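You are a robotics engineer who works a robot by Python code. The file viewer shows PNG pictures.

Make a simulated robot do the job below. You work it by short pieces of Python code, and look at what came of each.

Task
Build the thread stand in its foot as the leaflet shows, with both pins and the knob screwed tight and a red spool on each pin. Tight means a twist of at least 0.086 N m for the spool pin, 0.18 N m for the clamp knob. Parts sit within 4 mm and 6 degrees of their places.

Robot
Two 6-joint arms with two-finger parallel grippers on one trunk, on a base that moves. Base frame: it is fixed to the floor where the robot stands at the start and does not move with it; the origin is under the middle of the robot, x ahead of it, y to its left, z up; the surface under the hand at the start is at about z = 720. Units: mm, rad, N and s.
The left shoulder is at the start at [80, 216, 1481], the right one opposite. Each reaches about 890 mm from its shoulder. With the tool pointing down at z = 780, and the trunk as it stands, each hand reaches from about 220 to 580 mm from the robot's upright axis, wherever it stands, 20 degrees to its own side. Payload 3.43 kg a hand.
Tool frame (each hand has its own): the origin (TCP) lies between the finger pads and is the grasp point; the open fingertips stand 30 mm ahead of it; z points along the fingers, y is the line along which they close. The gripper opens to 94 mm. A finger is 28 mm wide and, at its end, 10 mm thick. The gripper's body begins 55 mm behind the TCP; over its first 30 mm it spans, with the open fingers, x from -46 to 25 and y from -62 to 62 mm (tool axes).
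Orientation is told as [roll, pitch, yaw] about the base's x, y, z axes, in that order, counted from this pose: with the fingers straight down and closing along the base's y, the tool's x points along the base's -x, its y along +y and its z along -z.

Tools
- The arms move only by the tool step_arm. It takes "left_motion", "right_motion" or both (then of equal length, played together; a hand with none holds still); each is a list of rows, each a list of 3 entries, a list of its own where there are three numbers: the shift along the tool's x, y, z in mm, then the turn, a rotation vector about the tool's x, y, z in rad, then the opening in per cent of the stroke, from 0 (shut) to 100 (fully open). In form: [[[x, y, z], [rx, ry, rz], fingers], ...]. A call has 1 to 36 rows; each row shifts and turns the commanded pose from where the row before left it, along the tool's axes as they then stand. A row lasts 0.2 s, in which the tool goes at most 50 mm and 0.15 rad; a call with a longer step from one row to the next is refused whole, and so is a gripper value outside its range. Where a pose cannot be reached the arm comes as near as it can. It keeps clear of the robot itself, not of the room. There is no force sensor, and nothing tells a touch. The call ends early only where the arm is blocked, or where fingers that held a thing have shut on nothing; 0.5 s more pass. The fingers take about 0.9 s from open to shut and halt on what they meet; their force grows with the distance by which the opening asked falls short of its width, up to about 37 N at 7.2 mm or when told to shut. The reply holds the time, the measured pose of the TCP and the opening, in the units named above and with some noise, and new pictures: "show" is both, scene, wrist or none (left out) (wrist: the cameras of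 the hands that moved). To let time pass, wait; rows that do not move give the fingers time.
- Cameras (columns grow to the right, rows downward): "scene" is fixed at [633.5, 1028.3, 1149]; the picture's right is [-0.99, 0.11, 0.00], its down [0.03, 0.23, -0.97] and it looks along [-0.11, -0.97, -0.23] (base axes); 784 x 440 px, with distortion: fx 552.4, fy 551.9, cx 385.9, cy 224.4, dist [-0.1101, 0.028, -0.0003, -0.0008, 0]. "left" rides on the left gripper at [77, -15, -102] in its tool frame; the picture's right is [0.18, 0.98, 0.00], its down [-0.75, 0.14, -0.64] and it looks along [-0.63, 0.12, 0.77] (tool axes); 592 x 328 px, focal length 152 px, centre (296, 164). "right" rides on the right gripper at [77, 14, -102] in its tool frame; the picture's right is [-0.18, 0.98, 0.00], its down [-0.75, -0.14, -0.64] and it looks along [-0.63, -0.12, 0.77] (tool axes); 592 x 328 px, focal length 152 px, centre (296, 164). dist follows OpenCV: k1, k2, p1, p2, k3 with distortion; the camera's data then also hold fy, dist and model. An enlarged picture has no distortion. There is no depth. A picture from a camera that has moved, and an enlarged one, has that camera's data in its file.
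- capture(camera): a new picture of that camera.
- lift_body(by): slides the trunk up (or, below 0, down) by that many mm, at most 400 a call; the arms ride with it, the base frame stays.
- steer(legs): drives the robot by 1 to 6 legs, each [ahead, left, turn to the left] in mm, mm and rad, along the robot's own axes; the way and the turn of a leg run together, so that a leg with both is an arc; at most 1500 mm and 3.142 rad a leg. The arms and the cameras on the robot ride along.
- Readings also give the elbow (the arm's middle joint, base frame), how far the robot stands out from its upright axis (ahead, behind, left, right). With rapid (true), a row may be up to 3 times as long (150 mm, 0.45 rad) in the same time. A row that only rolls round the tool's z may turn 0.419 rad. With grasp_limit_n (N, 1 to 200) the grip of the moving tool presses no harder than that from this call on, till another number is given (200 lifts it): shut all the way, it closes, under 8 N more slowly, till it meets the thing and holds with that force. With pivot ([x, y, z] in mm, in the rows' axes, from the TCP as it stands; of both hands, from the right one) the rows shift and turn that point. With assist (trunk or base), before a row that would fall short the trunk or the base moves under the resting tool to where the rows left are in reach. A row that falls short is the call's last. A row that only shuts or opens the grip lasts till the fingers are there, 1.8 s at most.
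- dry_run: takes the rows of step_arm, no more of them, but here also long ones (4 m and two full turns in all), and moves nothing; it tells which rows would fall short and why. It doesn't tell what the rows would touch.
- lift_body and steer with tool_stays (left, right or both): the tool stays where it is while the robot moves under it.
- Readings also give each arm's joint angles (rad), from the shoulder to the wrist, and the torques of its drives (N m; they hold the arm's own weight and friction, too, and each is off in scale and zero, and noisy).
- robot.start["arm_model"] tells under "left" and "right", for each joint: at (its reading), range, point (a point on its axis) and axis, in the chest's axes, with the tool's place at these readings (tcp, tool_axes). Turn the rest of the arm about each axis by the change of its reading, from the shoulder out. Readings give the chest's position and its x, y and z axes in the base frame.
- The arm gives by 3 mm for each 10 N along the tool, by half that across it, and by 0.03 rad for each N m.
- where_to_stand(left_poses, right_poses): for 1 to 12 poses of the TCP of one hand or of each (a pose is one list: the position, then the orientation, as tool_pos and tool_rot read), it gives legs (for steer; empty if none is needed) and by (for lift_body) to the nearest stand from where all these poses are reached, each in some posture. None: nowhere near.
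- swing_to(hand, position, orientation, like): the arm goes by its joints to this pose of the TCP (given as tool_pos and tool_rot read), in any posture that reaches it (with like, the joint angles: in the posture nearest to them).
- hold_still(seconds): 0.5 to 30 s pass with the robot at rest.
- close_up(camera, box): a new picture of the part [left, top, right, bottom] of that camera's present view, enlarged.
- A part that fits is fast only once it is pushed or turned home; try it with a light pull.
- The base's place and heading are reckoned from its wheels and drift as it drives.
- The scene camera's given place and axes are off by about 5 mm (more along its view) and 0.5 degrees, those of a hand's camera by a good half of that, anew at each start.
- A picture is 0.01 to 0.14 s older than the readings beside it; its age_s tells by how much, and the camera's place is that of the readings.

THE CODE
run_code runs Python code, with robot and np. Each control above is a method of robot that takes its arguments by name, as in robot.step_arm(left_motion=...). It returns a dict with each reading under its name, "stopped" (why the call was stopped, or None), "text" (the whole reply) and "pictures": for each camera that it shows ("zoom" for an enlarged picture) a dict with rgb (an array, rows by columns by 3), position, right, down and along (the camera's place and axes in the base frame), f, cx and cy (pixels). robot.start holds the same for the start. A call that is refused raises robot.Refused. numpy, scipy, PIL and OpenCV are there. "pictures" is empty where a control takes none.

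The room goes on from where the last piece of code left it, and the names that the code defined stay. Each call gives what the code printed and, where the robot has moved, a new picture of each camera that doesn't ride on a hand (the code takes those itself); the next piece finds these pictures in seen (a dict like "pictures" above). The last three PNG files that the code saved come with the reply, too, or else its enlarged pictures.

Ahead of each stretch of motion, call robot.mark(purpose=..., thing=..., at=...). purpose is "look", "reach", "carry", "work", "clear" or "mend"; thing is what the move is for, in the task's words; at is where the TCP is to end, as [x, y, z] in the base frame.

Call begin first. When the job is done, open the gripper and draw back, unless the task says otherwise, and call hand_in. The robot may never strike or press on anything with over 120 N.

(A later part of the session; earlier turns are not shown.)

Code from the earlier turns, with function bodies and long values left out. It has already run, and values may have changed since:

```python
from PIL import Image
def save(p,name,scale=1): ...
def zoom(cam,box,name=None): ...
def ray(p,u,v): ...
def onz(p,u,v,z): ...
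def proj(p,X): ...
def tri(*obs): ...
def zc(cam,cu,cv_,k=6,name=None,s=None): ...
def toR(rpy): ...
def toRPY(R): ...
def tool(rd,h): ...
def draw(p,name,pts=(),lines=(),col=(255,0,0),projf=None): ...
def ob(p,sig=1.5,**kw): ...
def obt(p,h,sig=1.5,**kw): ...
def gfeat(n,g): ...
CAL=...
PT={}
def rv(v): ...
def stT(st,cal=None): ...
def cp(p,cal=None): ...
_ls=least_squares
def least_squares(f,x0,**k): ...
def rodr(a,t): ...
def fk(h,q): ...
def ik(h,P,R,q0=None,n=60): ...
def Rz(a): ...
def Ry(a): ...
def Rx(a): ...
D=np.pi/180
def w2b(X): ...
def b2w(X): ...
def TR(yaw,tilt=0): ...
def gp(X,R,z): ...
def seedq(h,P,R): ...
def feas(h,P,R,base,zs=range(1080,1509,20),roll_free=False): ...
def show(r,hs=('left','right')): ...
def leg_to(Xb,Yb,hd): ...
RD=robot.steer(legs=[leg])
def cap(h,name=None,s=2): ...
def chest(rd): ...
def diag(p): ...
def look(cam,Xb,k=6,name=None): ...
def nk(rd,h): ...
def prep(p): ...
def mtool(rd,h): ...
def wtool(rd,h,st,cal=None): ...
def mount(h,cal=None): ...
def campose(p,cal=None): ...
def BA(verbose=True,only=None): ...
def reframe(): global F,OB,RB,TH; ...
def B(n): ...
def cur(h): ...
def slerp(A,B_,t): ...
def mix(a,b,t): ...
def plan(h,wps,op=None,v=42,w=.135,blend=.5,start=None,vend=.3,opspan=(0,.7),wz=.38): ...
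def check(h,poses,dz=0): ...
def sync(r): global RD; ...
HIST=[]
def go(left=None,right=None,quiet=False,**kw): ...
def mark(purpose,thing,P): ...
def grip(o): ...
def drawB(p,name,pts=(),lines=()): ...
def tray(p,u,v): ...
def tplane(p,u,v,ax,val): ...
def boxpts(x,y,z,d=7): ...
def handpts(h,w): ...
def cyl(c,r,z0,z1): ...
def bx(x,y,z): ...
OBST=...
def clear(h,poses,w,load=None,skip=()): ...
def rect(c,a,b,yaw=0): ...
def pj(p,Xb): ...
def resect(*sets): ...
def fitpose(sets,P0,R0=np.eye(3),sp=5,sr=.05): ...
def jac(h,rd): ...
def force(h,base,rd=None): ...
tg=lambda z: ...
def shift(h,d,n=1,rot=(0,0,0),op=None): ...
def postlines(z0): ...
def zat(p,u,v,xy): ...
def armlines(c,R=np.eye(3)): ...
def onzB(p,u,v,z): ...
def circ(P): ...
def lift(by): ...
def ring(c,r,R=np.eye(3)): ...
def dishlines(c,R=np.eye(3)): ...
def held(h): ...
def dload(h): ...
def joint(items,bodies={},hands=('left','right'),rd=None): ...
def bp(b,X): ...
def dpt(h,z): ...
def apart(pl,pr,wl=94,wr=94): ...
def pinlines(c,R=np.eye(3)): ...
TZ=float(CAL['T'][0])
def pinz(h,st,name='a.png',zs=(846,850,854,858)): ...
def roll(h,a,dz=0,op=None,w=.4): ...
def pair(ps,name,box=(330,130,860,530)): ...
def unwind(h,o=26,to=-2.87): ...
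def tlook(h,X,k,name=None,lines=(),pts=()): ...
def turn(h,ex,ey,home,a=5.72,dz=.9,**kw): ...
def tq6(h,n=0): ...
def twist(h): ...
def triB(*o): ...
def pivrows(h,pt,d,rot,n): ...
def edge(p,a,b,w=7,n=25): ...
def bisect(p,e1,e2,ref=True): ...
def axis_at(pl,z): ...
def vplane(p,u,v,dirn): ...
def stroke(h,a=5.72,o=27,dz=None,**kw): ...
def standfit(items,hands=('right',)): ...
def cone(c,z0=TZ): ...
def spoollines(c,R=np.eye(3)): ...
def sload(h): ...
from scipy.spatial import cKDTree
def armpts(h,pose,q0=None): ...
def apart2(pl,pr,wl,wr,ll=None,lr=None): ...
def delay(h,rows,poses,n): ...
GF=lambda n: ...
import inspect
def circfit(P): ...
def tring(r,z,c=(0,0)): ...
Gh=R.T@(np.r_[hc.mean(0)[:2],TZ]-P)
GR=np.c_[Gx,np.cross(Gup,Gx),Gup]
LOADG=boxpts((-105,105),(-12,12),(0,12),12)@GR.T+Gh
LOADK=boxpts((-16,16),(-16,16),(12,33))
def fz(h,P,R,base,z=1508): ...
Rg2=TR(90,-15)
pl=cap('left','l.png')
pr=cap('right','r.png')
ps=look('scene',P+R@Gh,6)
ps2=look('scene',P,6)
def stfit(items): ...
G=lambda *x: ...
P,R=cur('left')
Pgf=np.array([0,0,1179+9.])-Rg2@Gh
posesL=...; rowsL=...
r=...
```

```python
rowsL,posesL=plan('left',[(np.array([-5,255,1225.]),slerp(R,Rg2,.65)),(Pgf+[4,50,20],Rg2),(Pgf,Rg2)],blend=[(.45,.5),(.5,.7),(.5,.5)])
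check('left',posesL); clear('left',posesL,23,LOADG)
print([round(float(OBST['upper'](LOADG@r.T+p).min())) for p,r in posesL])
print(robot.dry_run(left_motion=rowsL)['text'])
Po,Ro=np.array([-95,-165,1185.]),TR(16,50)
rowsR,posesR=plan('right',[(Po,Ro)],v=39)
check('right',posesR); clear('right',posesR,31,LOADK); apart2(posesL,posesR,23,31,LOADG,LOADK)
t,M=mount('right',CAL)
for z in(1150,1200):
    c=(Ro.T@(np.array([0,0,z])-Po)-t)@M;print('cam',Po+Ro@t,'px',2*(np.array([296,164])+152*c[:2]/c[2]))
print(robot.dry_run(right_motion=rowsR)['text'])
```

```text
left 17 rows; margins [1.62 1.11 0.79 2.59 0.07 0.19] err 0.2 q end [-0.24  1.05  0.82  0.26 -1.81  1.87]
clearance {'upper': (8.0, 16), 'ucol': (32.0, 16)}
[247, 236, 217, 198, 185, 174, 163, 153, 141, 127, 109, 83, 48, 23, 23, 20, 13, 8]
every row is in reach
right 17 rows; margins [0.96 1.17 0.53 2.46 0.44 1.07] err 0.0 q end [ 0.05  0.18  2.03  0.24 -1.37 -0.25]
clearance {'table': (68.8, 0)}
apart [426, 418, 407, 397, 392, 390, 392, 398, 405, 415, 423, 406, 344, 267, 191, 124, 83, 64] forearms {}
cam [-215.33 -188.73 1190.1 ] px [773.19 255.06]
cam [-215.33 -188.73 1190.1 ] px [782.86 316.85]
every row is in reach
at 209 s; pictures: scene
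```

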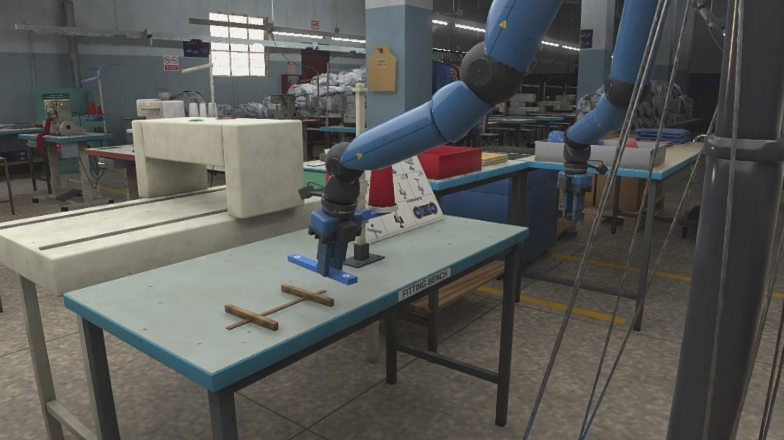

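```python
mark('carry','guide arm',Pgf)
r=go(left=rowsL,right=rowsR)
ps=look('scene',[0,0,1175],6,'s.png')
pr=look('right',[0,0,1178],4,'r.png')
pl=tlook('left',Gh,5,'l.png')
```

```text
["left joints allow a turn about the tool's z of: [4.887, -1.047]", "right joints allow a turn about the tool's z of: [3.142, -2.618]"]
t 213.1 stopped None base [48.4, 174.3, -0.751] chest [48.3, 175.8, 1507.0]
  left [   0.9    35.64 1219.1 ] [ 0.07 15.07 89.97] w 22.9 q [-0.243, 1.047, 0.0, 0.829, 0.264, -1.808, 1.866] tq [-0.31, 22.53, -0.56, 7.48, 0.24, 0.06, -0.11]
  right [ -92.46 -164.66 1183.56] [  0.13 -49.95  15.89] w 30.6 q [0.047, 0.176, 0.0, 2.03, 0.243, -1.365, -0.251] tq [0.32, 9.66, 0.17, 9.86, 0.16, 0.65, -0.1]
at 213 s; pictures: scene, s.png, r.png, l.png
```

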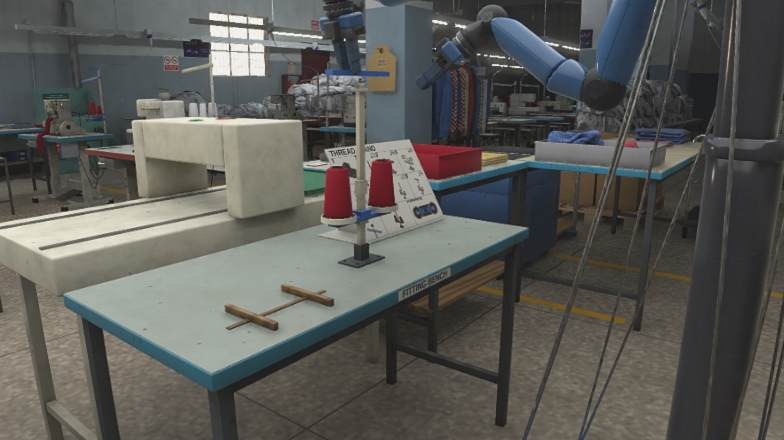

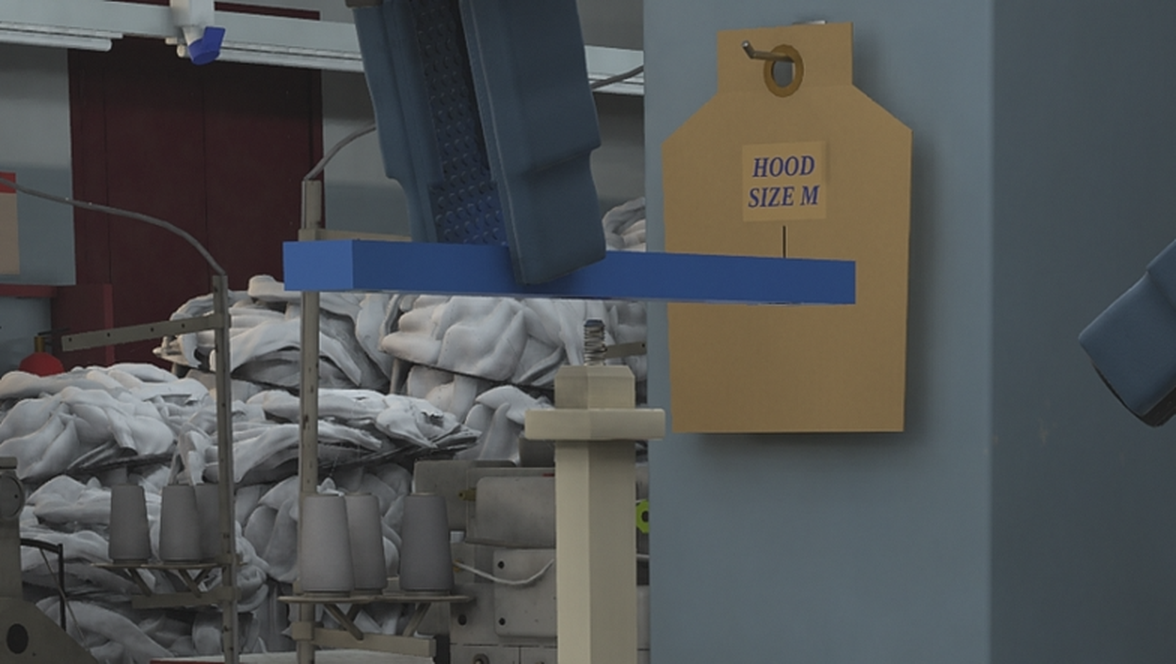

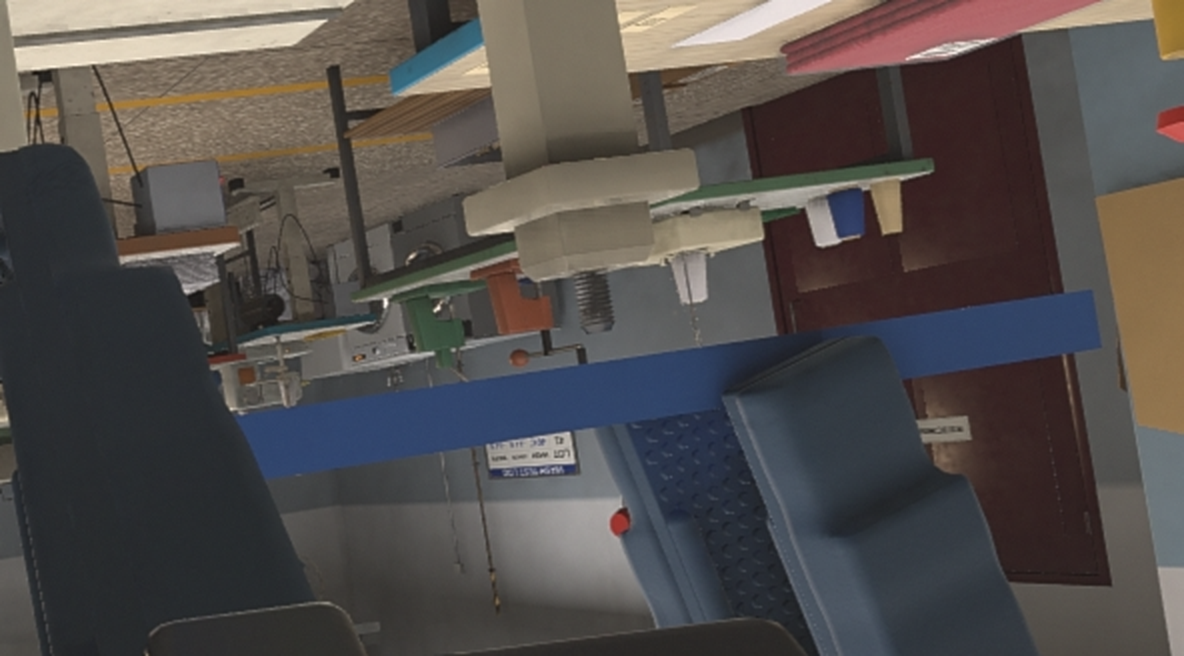

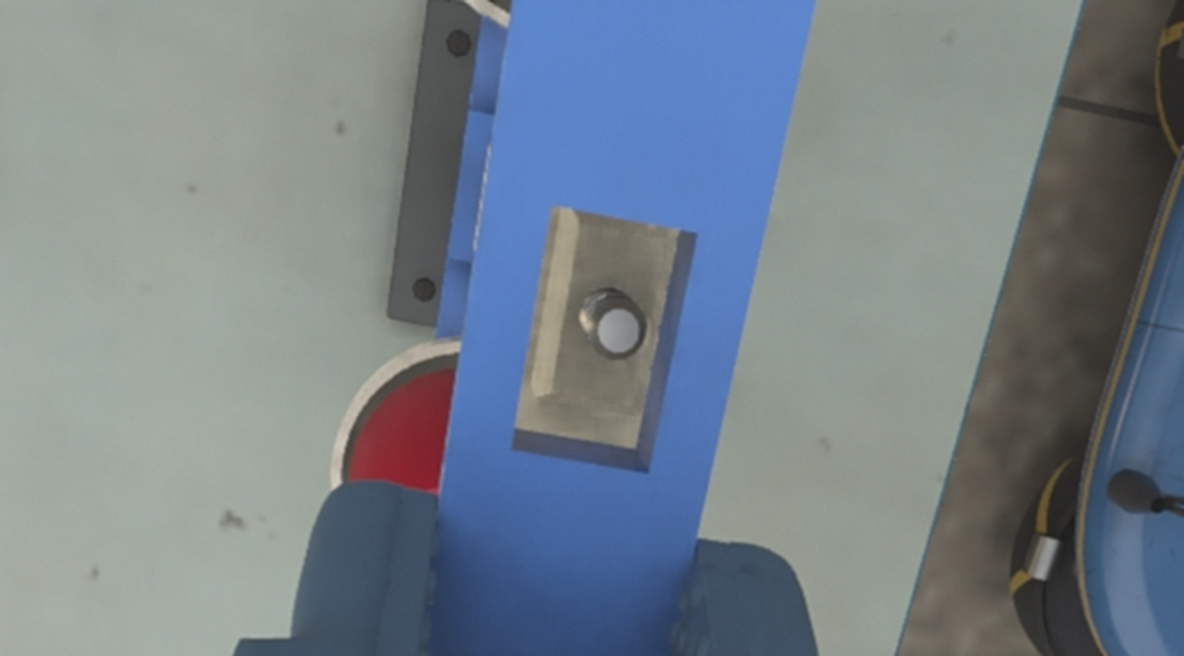

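```python
ha,hb=6.25,10.25
it=[(pl,'gd',(ha,-hb,12),551,205),(pl,'gd',(-ha,-hb,12),696,233),(pl,'gd',(-ha,hb,12),648,472),(pl,'gd',(ha,hb,12),511,450),(pl,'gd',(-ha,hb,0),636,449),(pl,'top',(0,0,23.6),618,331),
(pl,'gd',[(12,-50,12),(12,50,12)],510,5),(pl,'gd',[(12,-50,12),(12,50,12)],439,490),(pl,'gd',[(-12,-50,12),(-12,50,12)],815,2),(pl,'gd',[(-12,-50,12),(-12,50,12)],697,538),
(pl,None,'sD',458,42),(pl,None,'sC',423.5,290),
(ps,'gd',(12,105,12),283,242),(ps,'gd',(12,105,0),285,290),(ps,'gd',(-12,105,12),352,240),(ps,'gd',(-12,105,0),353,289),(ps,'gd',(-12,-105,12),855,261),(ps,'gd',(-12,-105,0),855,304),
(ps,'top',(12,16,0),525,409),(ps,'top',(-12,-16,0),664,409),(ps,'top',(-12,16,0),590,409),(ps,'top',(0,0,23.6),594.5,320),
(pr,'top',(12,-16,-8),464,197),(pr,'top',(-12,-16,-8),545,165,3),(pr,'top',(-12,16,-8),694,149),(pr,'top',(12,-16,0),469,236),(pr,'top',(-12,16,0),699,187),(pr,'top',(0,0,23.6),598,331),
(pr,'gd',(-12,105,0),1092,290),(pr,'gd',(-12,105,12),1100,346),(pr,'gd',[(-12,105,0),(-12,-105,0)],240,415),(pr,'gd',[(-12,105,12),(-12,-105,12)],272,477)]
joint(it,dict(top=([0,0,1155.5],np.eye(3),4,20),gd=([0,0,1185],np.eye(3),5,30)))
P,R=cur('left');print(P+R@Gh, bp('top',(0,0,11.5)),bp('top',(0,0,23.6)))
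```

```text
res [-0.   0.3 -0.  -0.1 -0.4  0.7 -0.1 -0.2 -0.6 -0.8 -0.3 -0.3  0.5  0.5 -0.   0.3  0.1  0.1  0.1  0.   0.2  0.2 -0.   0.6  0.2 -0.7  0.5 -0.6 -0.4 -0.3 -0.1
 -0.  -1.6  0.1  1.4  0.6  0.  -0.  -0.4 -0.1 -2.2  0.7  0.5 -0.5  1.1 -1.4 -1.5  0.3  2.2  0.9  0.4  0.3 -0.6 -0.9  0.1  0.8 -0.4  0.1]
left [ 0.92  0.29 -0.89  0.57  0.12 -0.32]
right [-1.5   0.14  0.22  0.28 -0.18 -0.43]
top [  -1.6    -0.05 1155.6 ] [ 0.23 -0.21 -0.01]
gd [   1.43   -0.53 1185.06] [-0.08  0.54  0.25]
[   1.36   -0.44 1184.2 ] [  -1.65   -0.09 1167.1 ] [  -1.69   -0.14 1179.2 ]
at 213 s; pictures: none, as the robot has not moved
```

```python
RD0=RD
r=go(left=pivrows('left',Gh,[-2.9,.45,-5],np.array([.1,-.5,-.25])*D,1)+shift('left',[0,0,-10],2))
ps=look('scene',[0,0,1175],6,'s.png')
pl=tlook('left',Gh,5,'l.png')
```

```text
["left joints allow a turn about the tool's z of: [4.712, -1.047]"]
t 214.0 stopped None base [48.4, 174.3, -0.751] chest [48.4, 175.6, 1507.0]
  left [  -1.17   36.19 1205.58] [-0.27 14.68 89.87] w 22.9 q [-0.246, 1.018, 0.0, 0.843, 0.255, -1.791, 1.862] tq [-0.33, 22.45, 0.07, 7.58, 0.16, 0.2, -0.1]
at 214 s; pictures: scene, s.png, l.png
```

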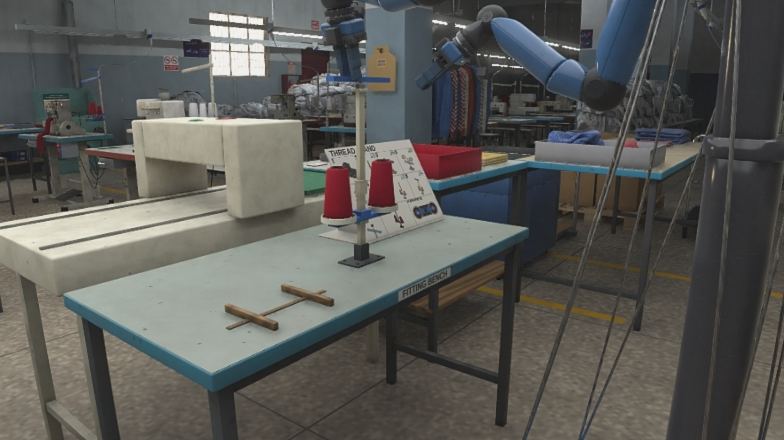

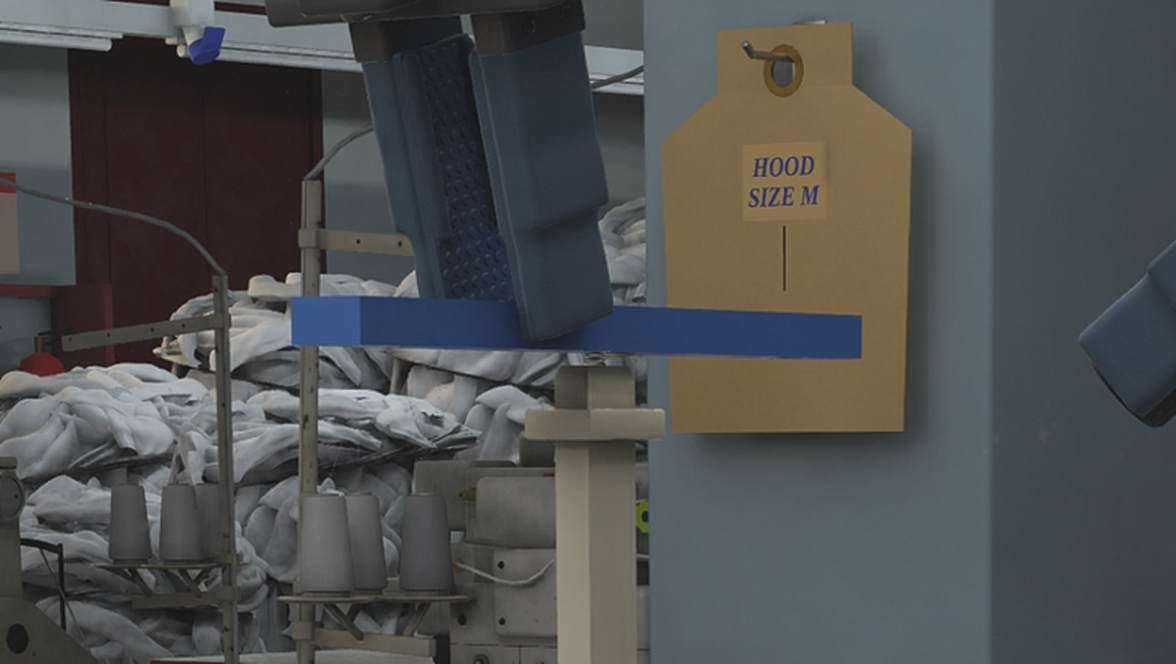

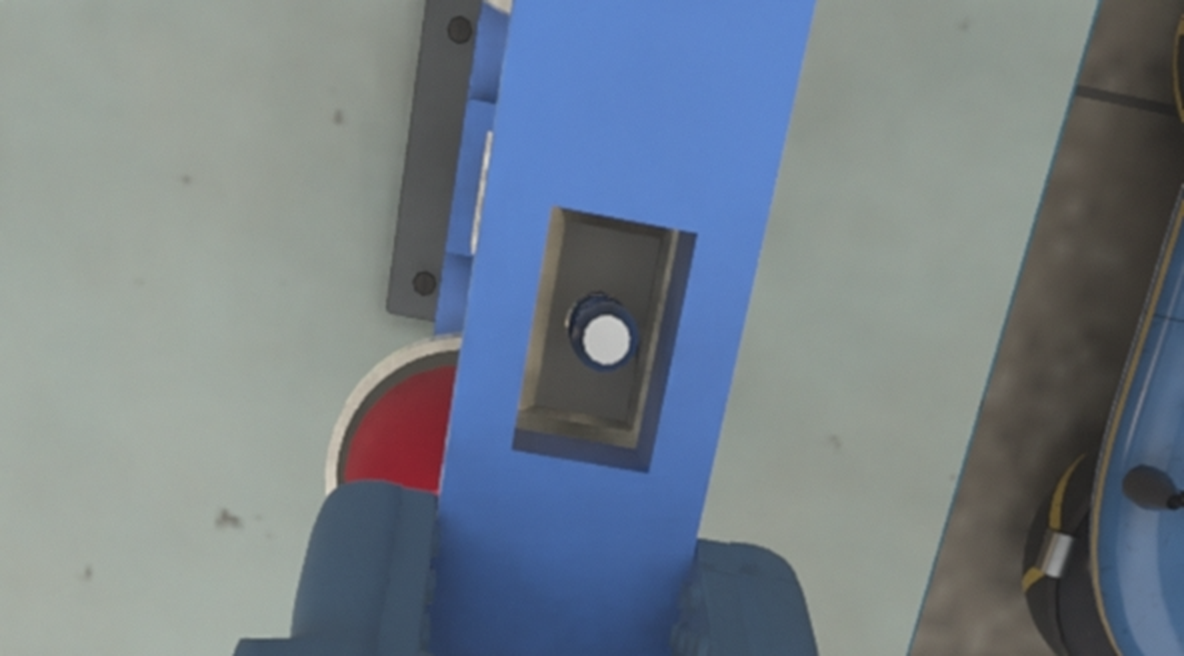

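```python
RD0=RD;P0=cur('left')[0]
mark('work','guide arm',P0+[-.6,.15,-15])
r=go(left=shift('left',[-.6,.15,-3],1)+shift('left',[0,0,-15],3)); print(force('left',RD0),cur('left')[0]-P0)
ps=look('scene',[0,0,1175],6,'s.png')
pr=look('right',[0,0,1165],4,'r.png')
pl=tlook('left',Gh,3,'l.png')
```

```text
["left joints allow a turn about the tool's z of: [4.712, -1.047]"]
t 215.3 stopped None base [48.4, 174.3, -0.751] chest [47.4, 175.3, 1506.3]
  left [  -2.41   35.68 1190.68] [-0.37 14.99 89.78] w 22.9 q [-0.246, 1.004, 0.0, 0.82, 0.258, -1.752, 1.852] tq [-0.29, 20.16, -0.43, 6.27, -0.06, 0.06, -0.1]
[-0.11  0.13 -3.43  0.04  0.05 -0.01] [ -1.24  -0.51 -14.89]
at 215 s; pictures: scene, s.png, r.png, l.png
```

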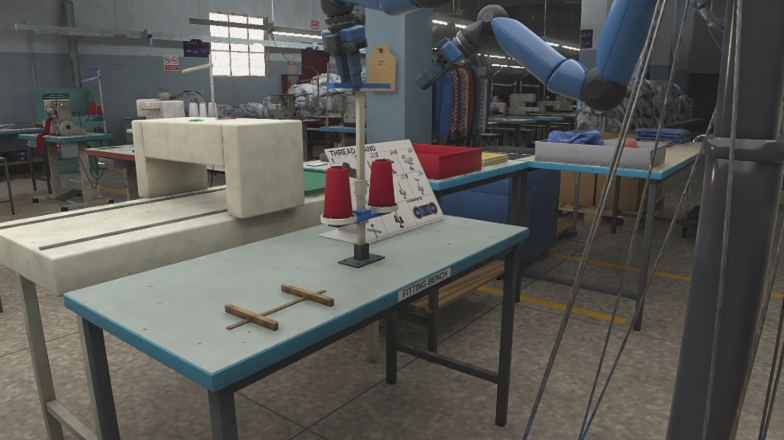

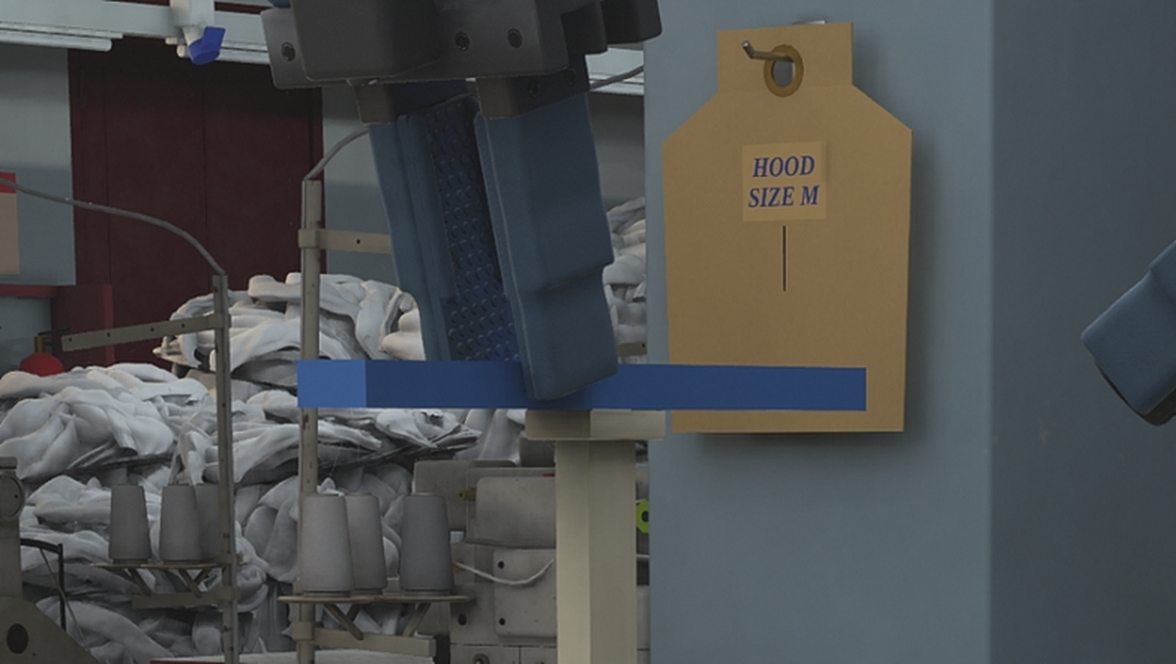

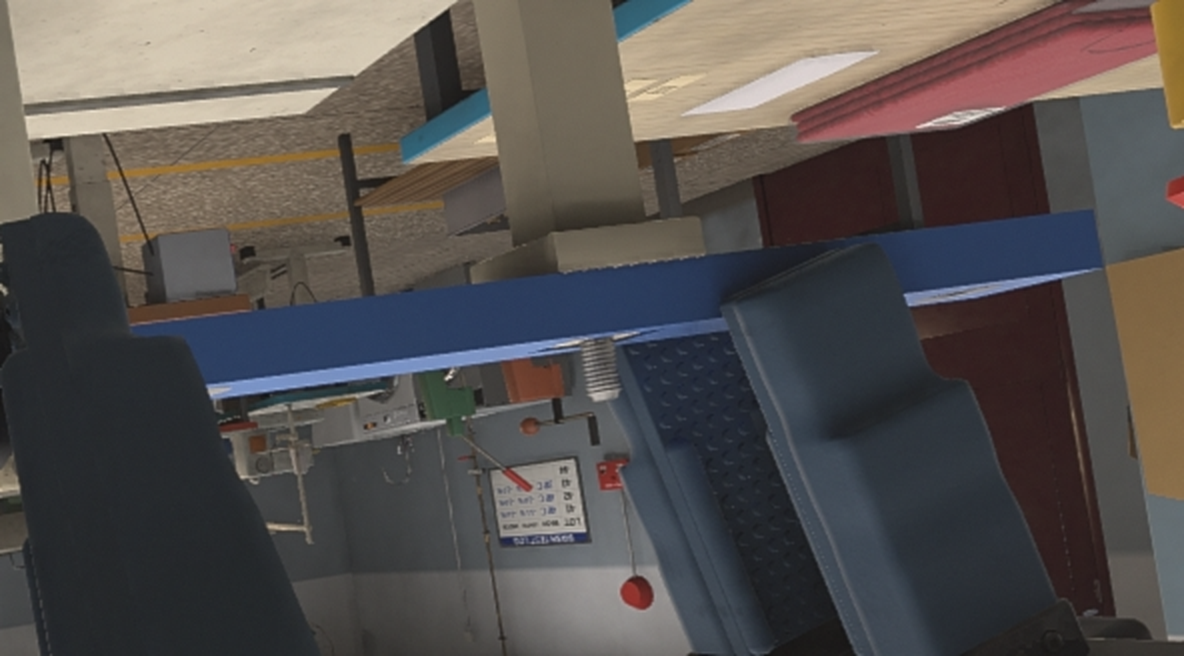

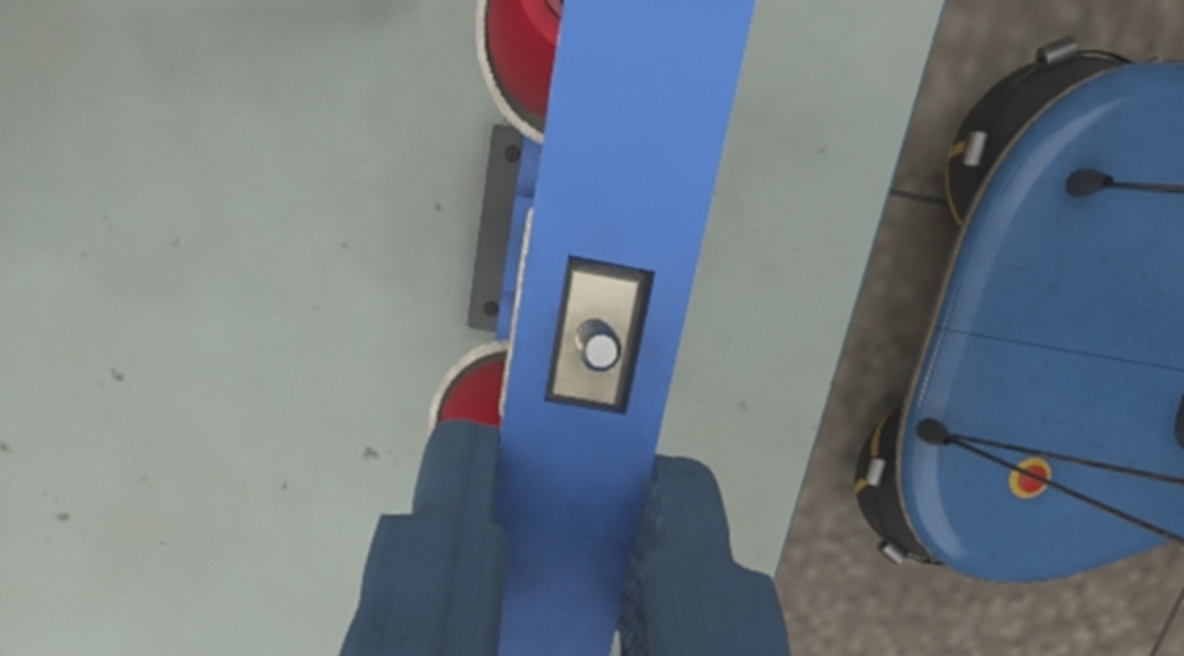

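```python
mark('clear','guide arm',cur('left')[0])
r=go(left=shift('left',[0,0,2.5],1)+grip(48))
plr=tlook('left',Gh,5,'l.png'); psr=look('scene',[0,0,1175],6,'s.png')
OBST['guide']=bx((-14,11),(-105,105),(1155,1168))
def los(h,pose,w,z=(1160,1180,1200)):
    o=w2b(campose(psr)[0]);fa,ra=armpts(h,pose);H=handpts(h,w)@pose[1].T+pose[0];out=[]
    for zz in z:
        L=np.linspace(o,[0,0,zz],300);t=cKDTree(L);out.append(int(min((t.query(fa)[0]-ra).min(),t.query(H)[0].min())))
    return out
P,R=cur('left')
for Pe,Re in ((np.array([-20,290,1200.]),R),(np.array([-60,300,1150.]),R),(np.array([-25,190,1160.]),TR(-100,35)),(np.array([-90,220,1200.]),TR(0,45))):
    print(fz('left',Pe,Re,[-707,12,1.1]),los('left',(Pe,Re),45))
```

```text
["left joints allow a turn about the tool's z of: [4.712, -1.047]"]
t 216.2 stopped None base [48.4, 174.3, -0.751] chest [48.2, 174.0, 1508.0]
  left [  -2.77   35.89 1190.72] [-0.35 15.   89.79] w 44.9 q [-0.246, 0.998, 0.0, 0.834, 0.258, -1.759, 1.854] tq [-0.53, 21.68, -0.5, 6.88, -0.03, 0.06, 0.0]
(np.float64(0.0), [0.17, 0.92, 1.02, 0.28, -1.97, 1.49], np.float64(0.04)) [107, 93, 79]
(np.float64(0.2), [0.19, 0.75, 1.19, 0.28, -1.98, 1.46], np.float64(0.03)) [62, 48, 34]
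(np.float64(0.1), [0.1, 0.93, 0.79, 0.61, -1.86, -1.73], np.float64(0.15)) [63, 69, 61]
(np.float64(0.0), [-0.04, 0.26, 2.01, -0.02, -1.49, 0.02], np.float64(0.52)) [48, 34, 23]
at 217 s; pictures: scene, l.png, s.png
```

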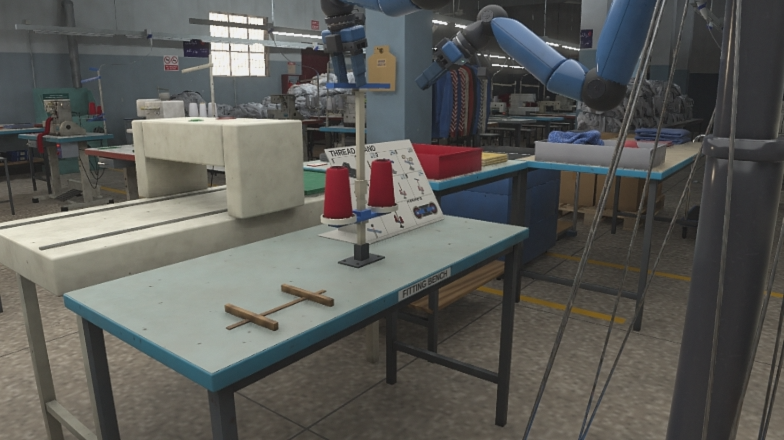

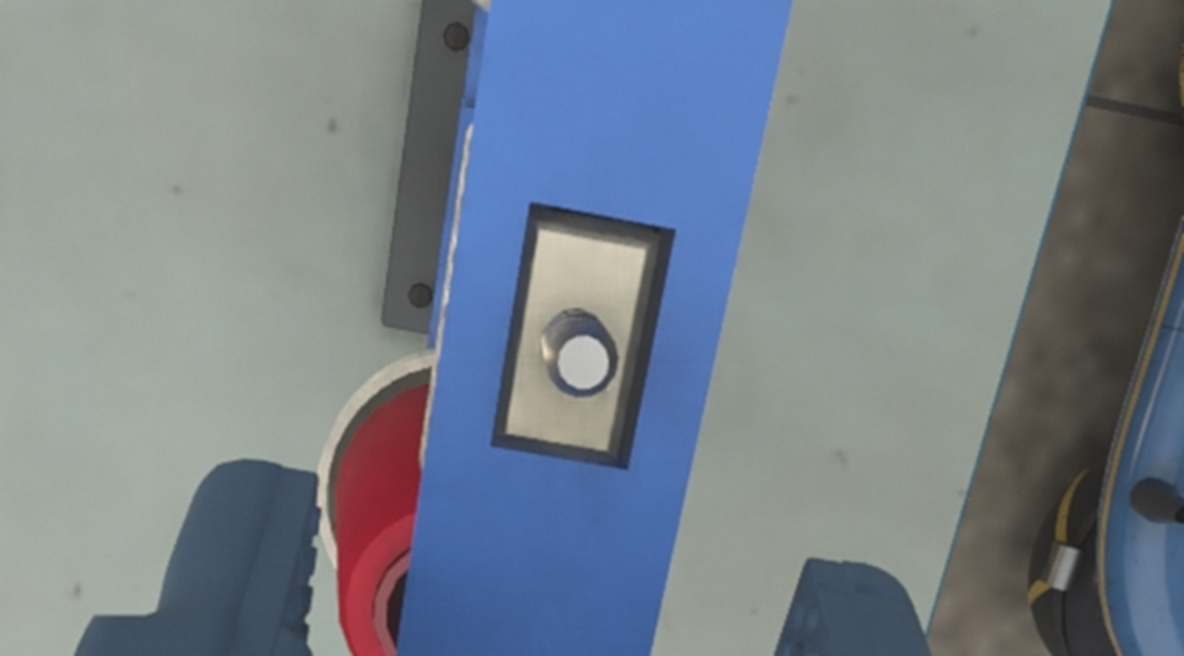

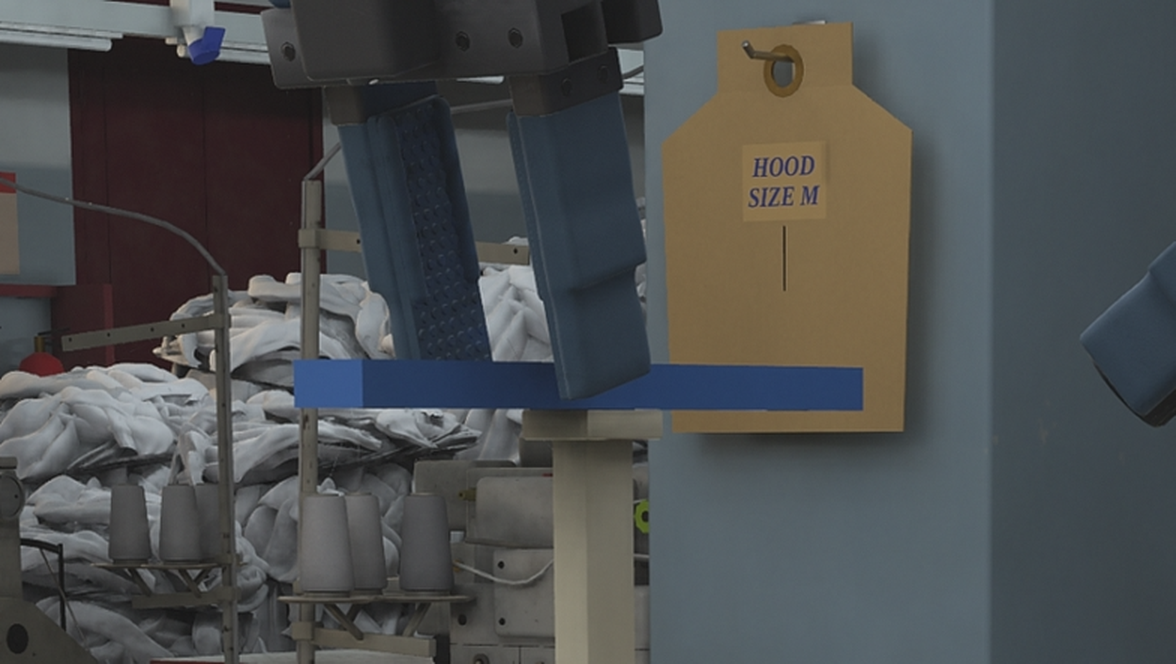

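```python
P,R=cur('left');P2,R2=cur('right')
Pe=np.array([-20,290,1185.])
rowsL,posesL=plan('left',[(P+[2,35,32],R),(Pe,R)],blend=[(.6,.4),(.5,.5)])
check('left',posesL); clear('left',posesL,45)
Rk2=TR(180,0); Pkf=np.array([-1.2,0,1179.2+32.6+8])
Rm=TR(16,17)@rv([0,0,-115*D])
rowsR,posesR=plan('right',[(np.array([-30,-70,1232.]),Rm),(Pkf,Rk2)],w=.147,blend=[(.5,.6),(.5,.5)])
check('right',posesR); clear('right',posesR,31,np.vstack([np.array(tring(16,33)),[[0,0,33]]])); apart2(posesL,posesR,45,31)
print(robot.dry_run(left_motion=rowsL+[[[0,0,0],[0,0,0],48]]*(len(rowsR)-len(rowsL)),right_motion=rowsR)['text'])
```

```text
left 9 rows; margins [1.62 1.17 0.8  2.58 0.06 1.15] err 0.1 q end [ 0.16  0.89  1.02  0.28 -1.95  1.49]
clearance {'upper': (14.9, 0), 'ucol': (15.4, 0), 'guide': (9.1, 0)}
right 23 rows; margins [1.58 1.09 0.54 2.55 0.07 0.17] err 0.1 q end [-0.29  1.07  0.8   0.   -1.87 -2.83]
clearance {'upper': (6.8, 22), 'ucol': (30.8, 22), 'guide': (18.8, 22)}
apart [150, 158, 177, 206, 227, 250, 275, 299, 313, 317, 306, 294, 282, 270, 260, 250, 239, 227, 215, 204, 193, 184, 178, 175] forearms {}
every row is in reach
at 217 s; pictures: scene
```

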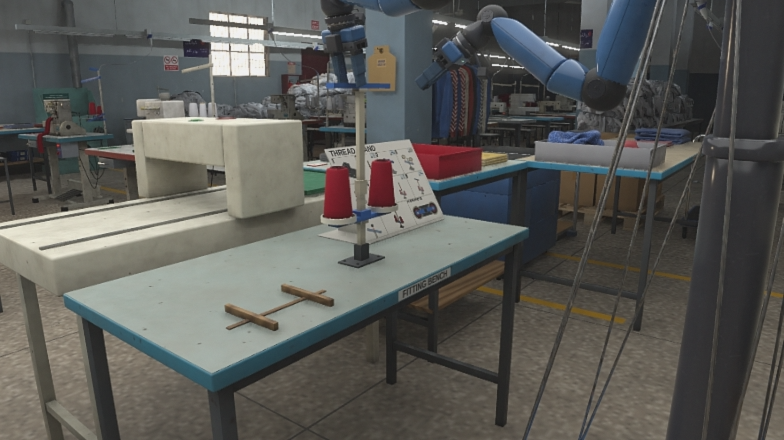

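```python
for dz in(8,16,20):
    print(dz,robot.dry_run(left_motion=rowsL+[[[0,0,0],[0,0,0],48]]*(len(rowsR)-len(rowsL)+13),right_motion=rowsR+[[[0,0,dz],[0,0,0],0]]+[[[0,0,0],[0,0,5.7/12],0]]*12)['text'])
```

```text
8 every row is in reach
16 every row is in reach
20 every row is in reach
at 217 s; pictures: scene
```

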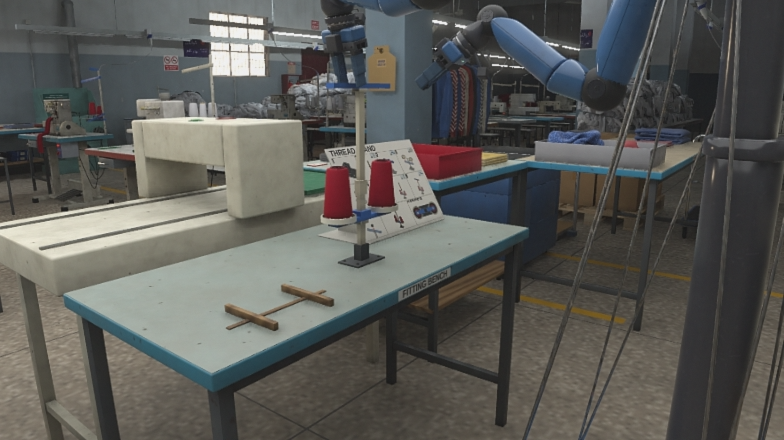

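```python
mark('carry','clamp knob',Pkf)
r=go(left=rowsL,right=rowsR)
ps=look('scene',[0,0,1175],6)
def crop(p,name,box,k=4,g=1.6):
    im=Image.fromarray(p['rgb']);s=p['s'];im=im.resize((int((box[2]-box[0])*k),int((box[3]-box[1])*k)),Image.LANCZOS,box=tuple(b/s for b in box)).point(lambda x:min(255,int(x*g)));im.save(name)
crop(ps,'s.png',(450,230,750,450))
pr=tlook('right',[0,0,45],2,'r.png')
pr4=tlook('right',[0,0,30],4,'r4.png')
```

```text
["left joints allow a turn about the tool's z of: [4.363, -1.396]", "right joints allow a turn about the tool's z of: [5.76, -0.175]"]
t 221.6 stopped None base [48.4, 174.3, -0.751] chest [48.5, 174.1, 1508.0]
  left [ -15.81  291.07 1187.67] [-0.33 14.96 89.81] w 44.9 q [0.161, 0.909, 0.0, 1.005, 0.279, -1.943, 1.489] tq [-0.36, 21.46, -0.24, 6.65, 0.15, -0.04, -0.11]
  right [  -2.5     0.83 1219.68] [  0.26   0.09 179.89] w 30.6 q [-0.293, 1.068, 0.0, 0.805, -0.005, -1.873, -2.831] tq [0.08, 19.81, -0.11, 9.61, 0.07, -0.01, -0.04]
at 222 s; pictures: scene, s.png, r.png, r4.png
```

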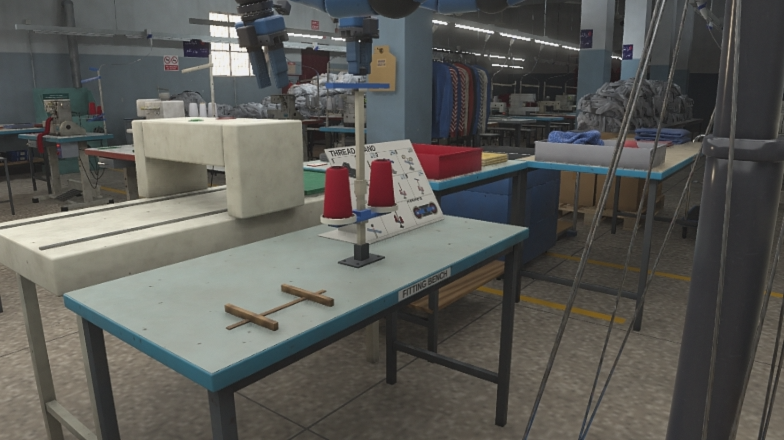

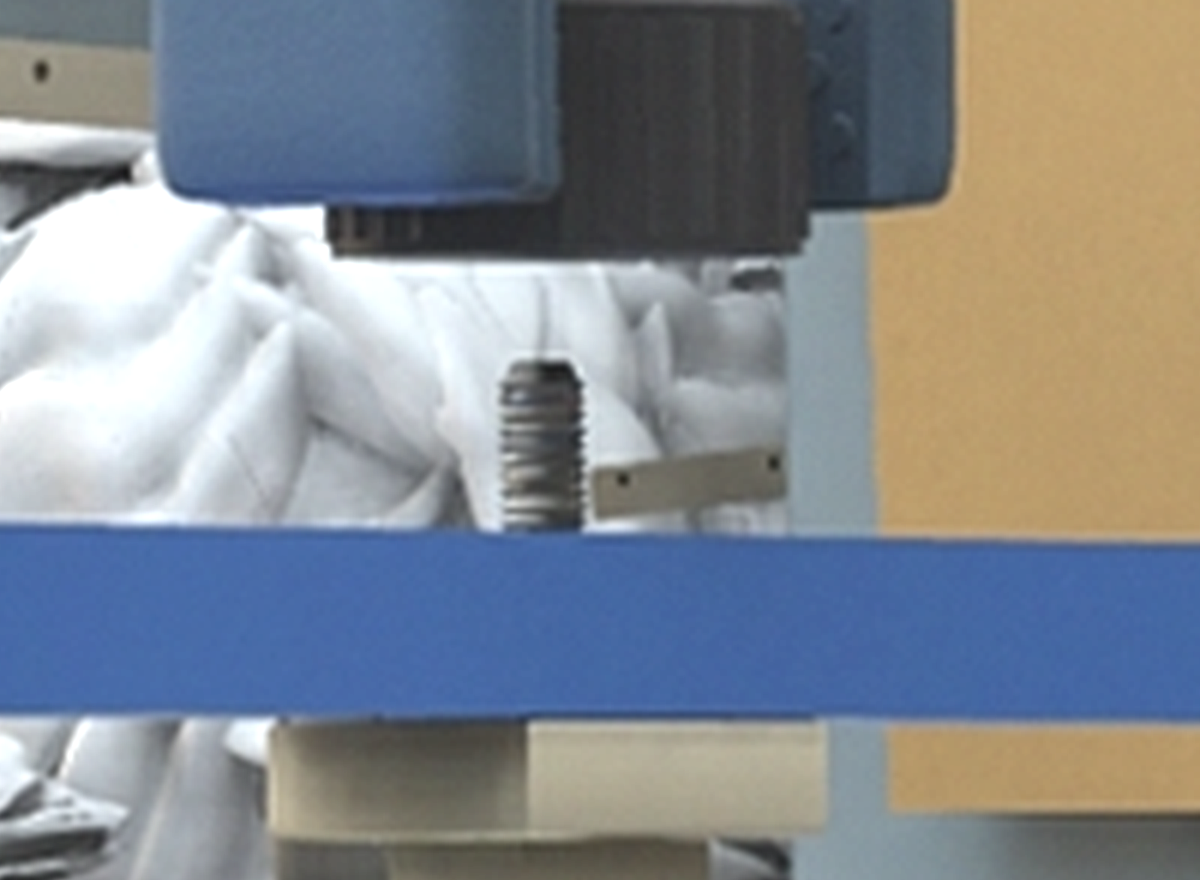

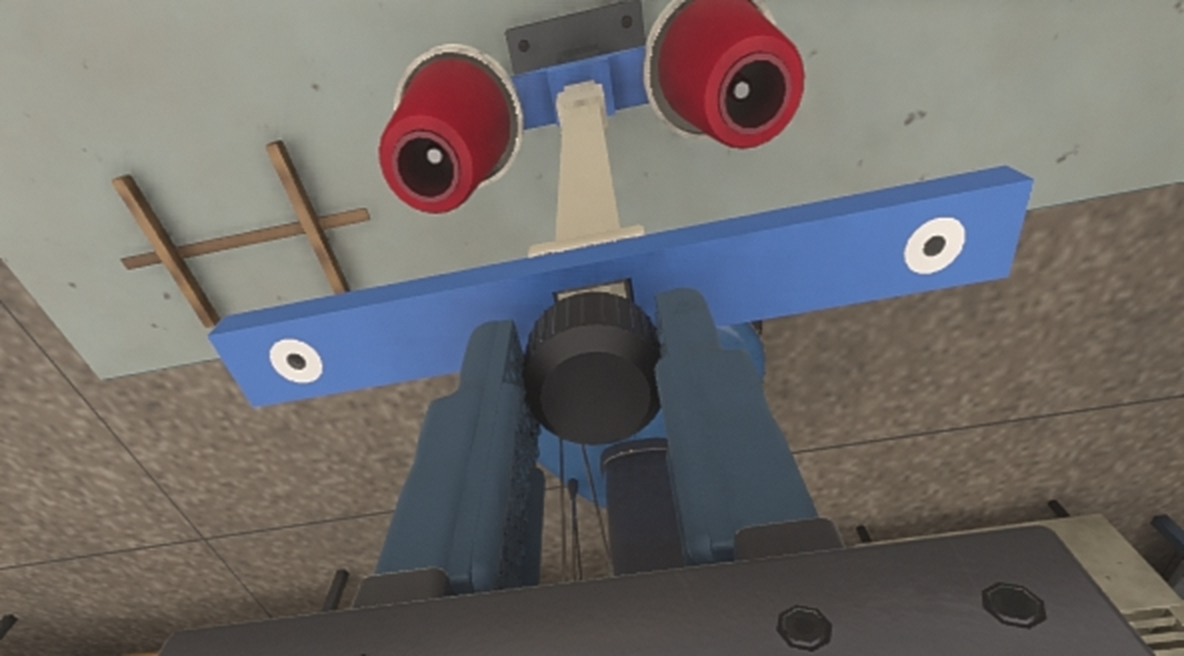

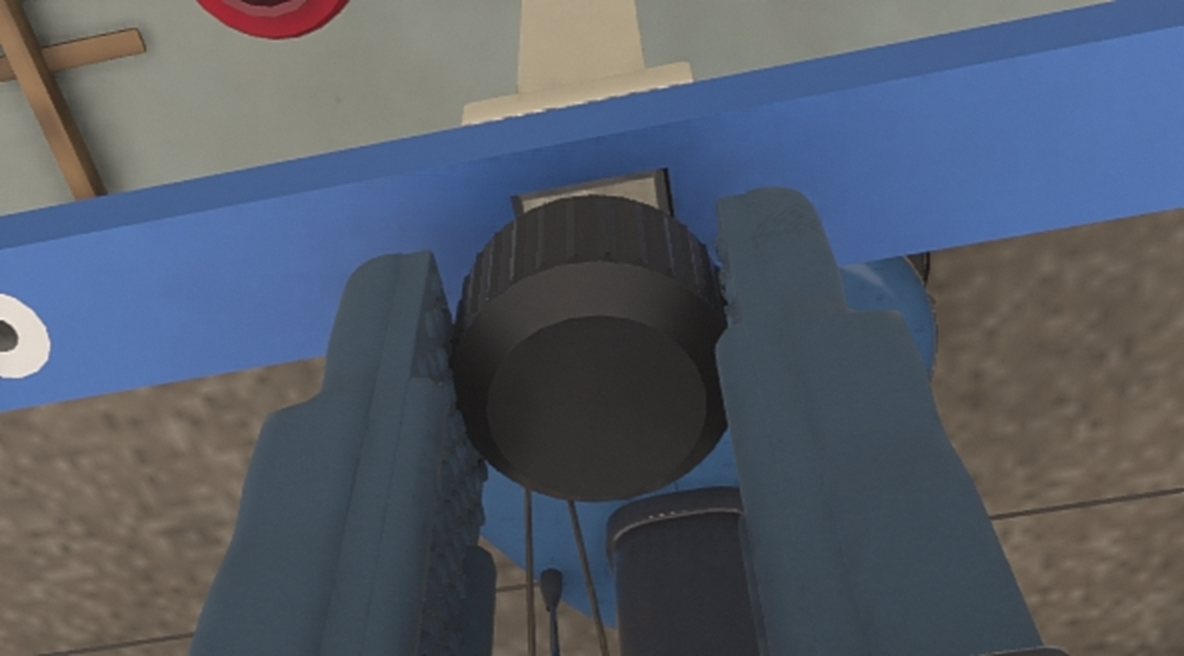

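```python
sc=lambda u,v:(450+u/4,230+v/4)
kc,kr=circfit([tplane(pr4,u,v,2,12.8) for u,v in((488,407),(706,404),(597,316),(597,497))]);print(kc,kr)
P,R=cur('right');ku,kv=proj(cp(pr4),b2w(P+R@np.r_[kc,12.8]))
it=[(pr,'gd',(0,85,12.2),296,361,1),(pr,'gd',(0,-85,12.2),934.5,245.5,1),(pr,'gd',(12,105,12),208,336),(pr,'gd',(-12,105,12),255,406),(pr,'gd',(12,-105,12),1033,179),(pr,'gd',(-12,-105,12),1010,277),(pr,None,'sC',524,46),(pr,None,'sD',626.5,21),
(pr4,'gd',(ha,hb,12),511,195),(pr4,'gd',(ha,-hb,12),667,168),(pr4,'kn',(0,0,20),ku,kv,1),
(ps,'kn',(0,0,0),*sc(568,253),.4),(ps,'gd',(.48,.05,23.6),*sc(541,360),.4),(ps,'right',(0,0,32.9),*sc(568,253),2)]
joint(it,dict(gd=([0,0,1155.5],np.eye(3),5,15),kn=([-2,0,1186.5],R@TR(180,0).T,5,2)),hands=('right',))
St=bp('gd',(.48,.05,23.6));print('stud',St,'offset',St-bp('kn',(0,0,0)));P,R=cur('right');print('knob in tool',R.T@(bp('kn',(0,0,0))-P),'tool axis',R[:,2])
print((onzB(pr4,520,201,1167.1)+onzB(pr4,654,178,1167.1))/2)
```

```text
[-0.31  0.13] 11.864134560831316
res [ 0.6  0.   0.2  0.4 -0.  -0.6 -0.8  0.4  0.9 -0.3 -0.8 -0.3 -0.1  0.1  0.5  0.5 -0.7  0.5 -0.2 -0.9  0.1  0.1 -0.2  0.1  0.5 -0.  -0.9 -0.4]
right [ 1.    0.15 -0.42  0.75  0.79 -0.11]
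gd [   0.43   -0.12 1155.63] [-0.27  0.62  0.06]
kn [  -2.4     1.37 1186.13] [-0.26 -0.09 -0.11]
stud [   1.17    0.04 1179.23] offset [ 3.57 -1.33 -6.9 ]
knob in tool [-0.53  0.11 33.13] tool axis [ 0. -0. -1.]
[   5.52    0.3  1167.1 ]
at 222 s; pictures: none, as the robot has not moved
```

```python
r=go(right=pivrows('right',[0,0,33],[3.55,-1.25,-4.5],np.array([.2,0,0])*D,2))
ps=look('scene',[0,0,1175],6); crop(ps,'s.png',(450,230,750,450))
pr=tlook('right',[0,0,45],2,'r.png')
pr4=tlook('right',[0,0,30],4,'r4.png')
```

```text
["right joints allow a turn about the tool's z of: [5.76, -0.175]"]
t 222.4 stopped None base [48.4, 174.3, -0.751] chest [48.3, 174.0, 1508.0]
  right [   1.36   -0.56 1215.84] [  0.23  -0.01 179.85] w 30.6 q [-0.288, 1.082, 0.0, 0.763, -0.003, -1.845, -2.833] tq [-0.01, 19.55, -0.05, 10.01, 0.01, 0.02, -0.05]
at 222 s; pictures: scene, s.png, r.png, r4.png
```

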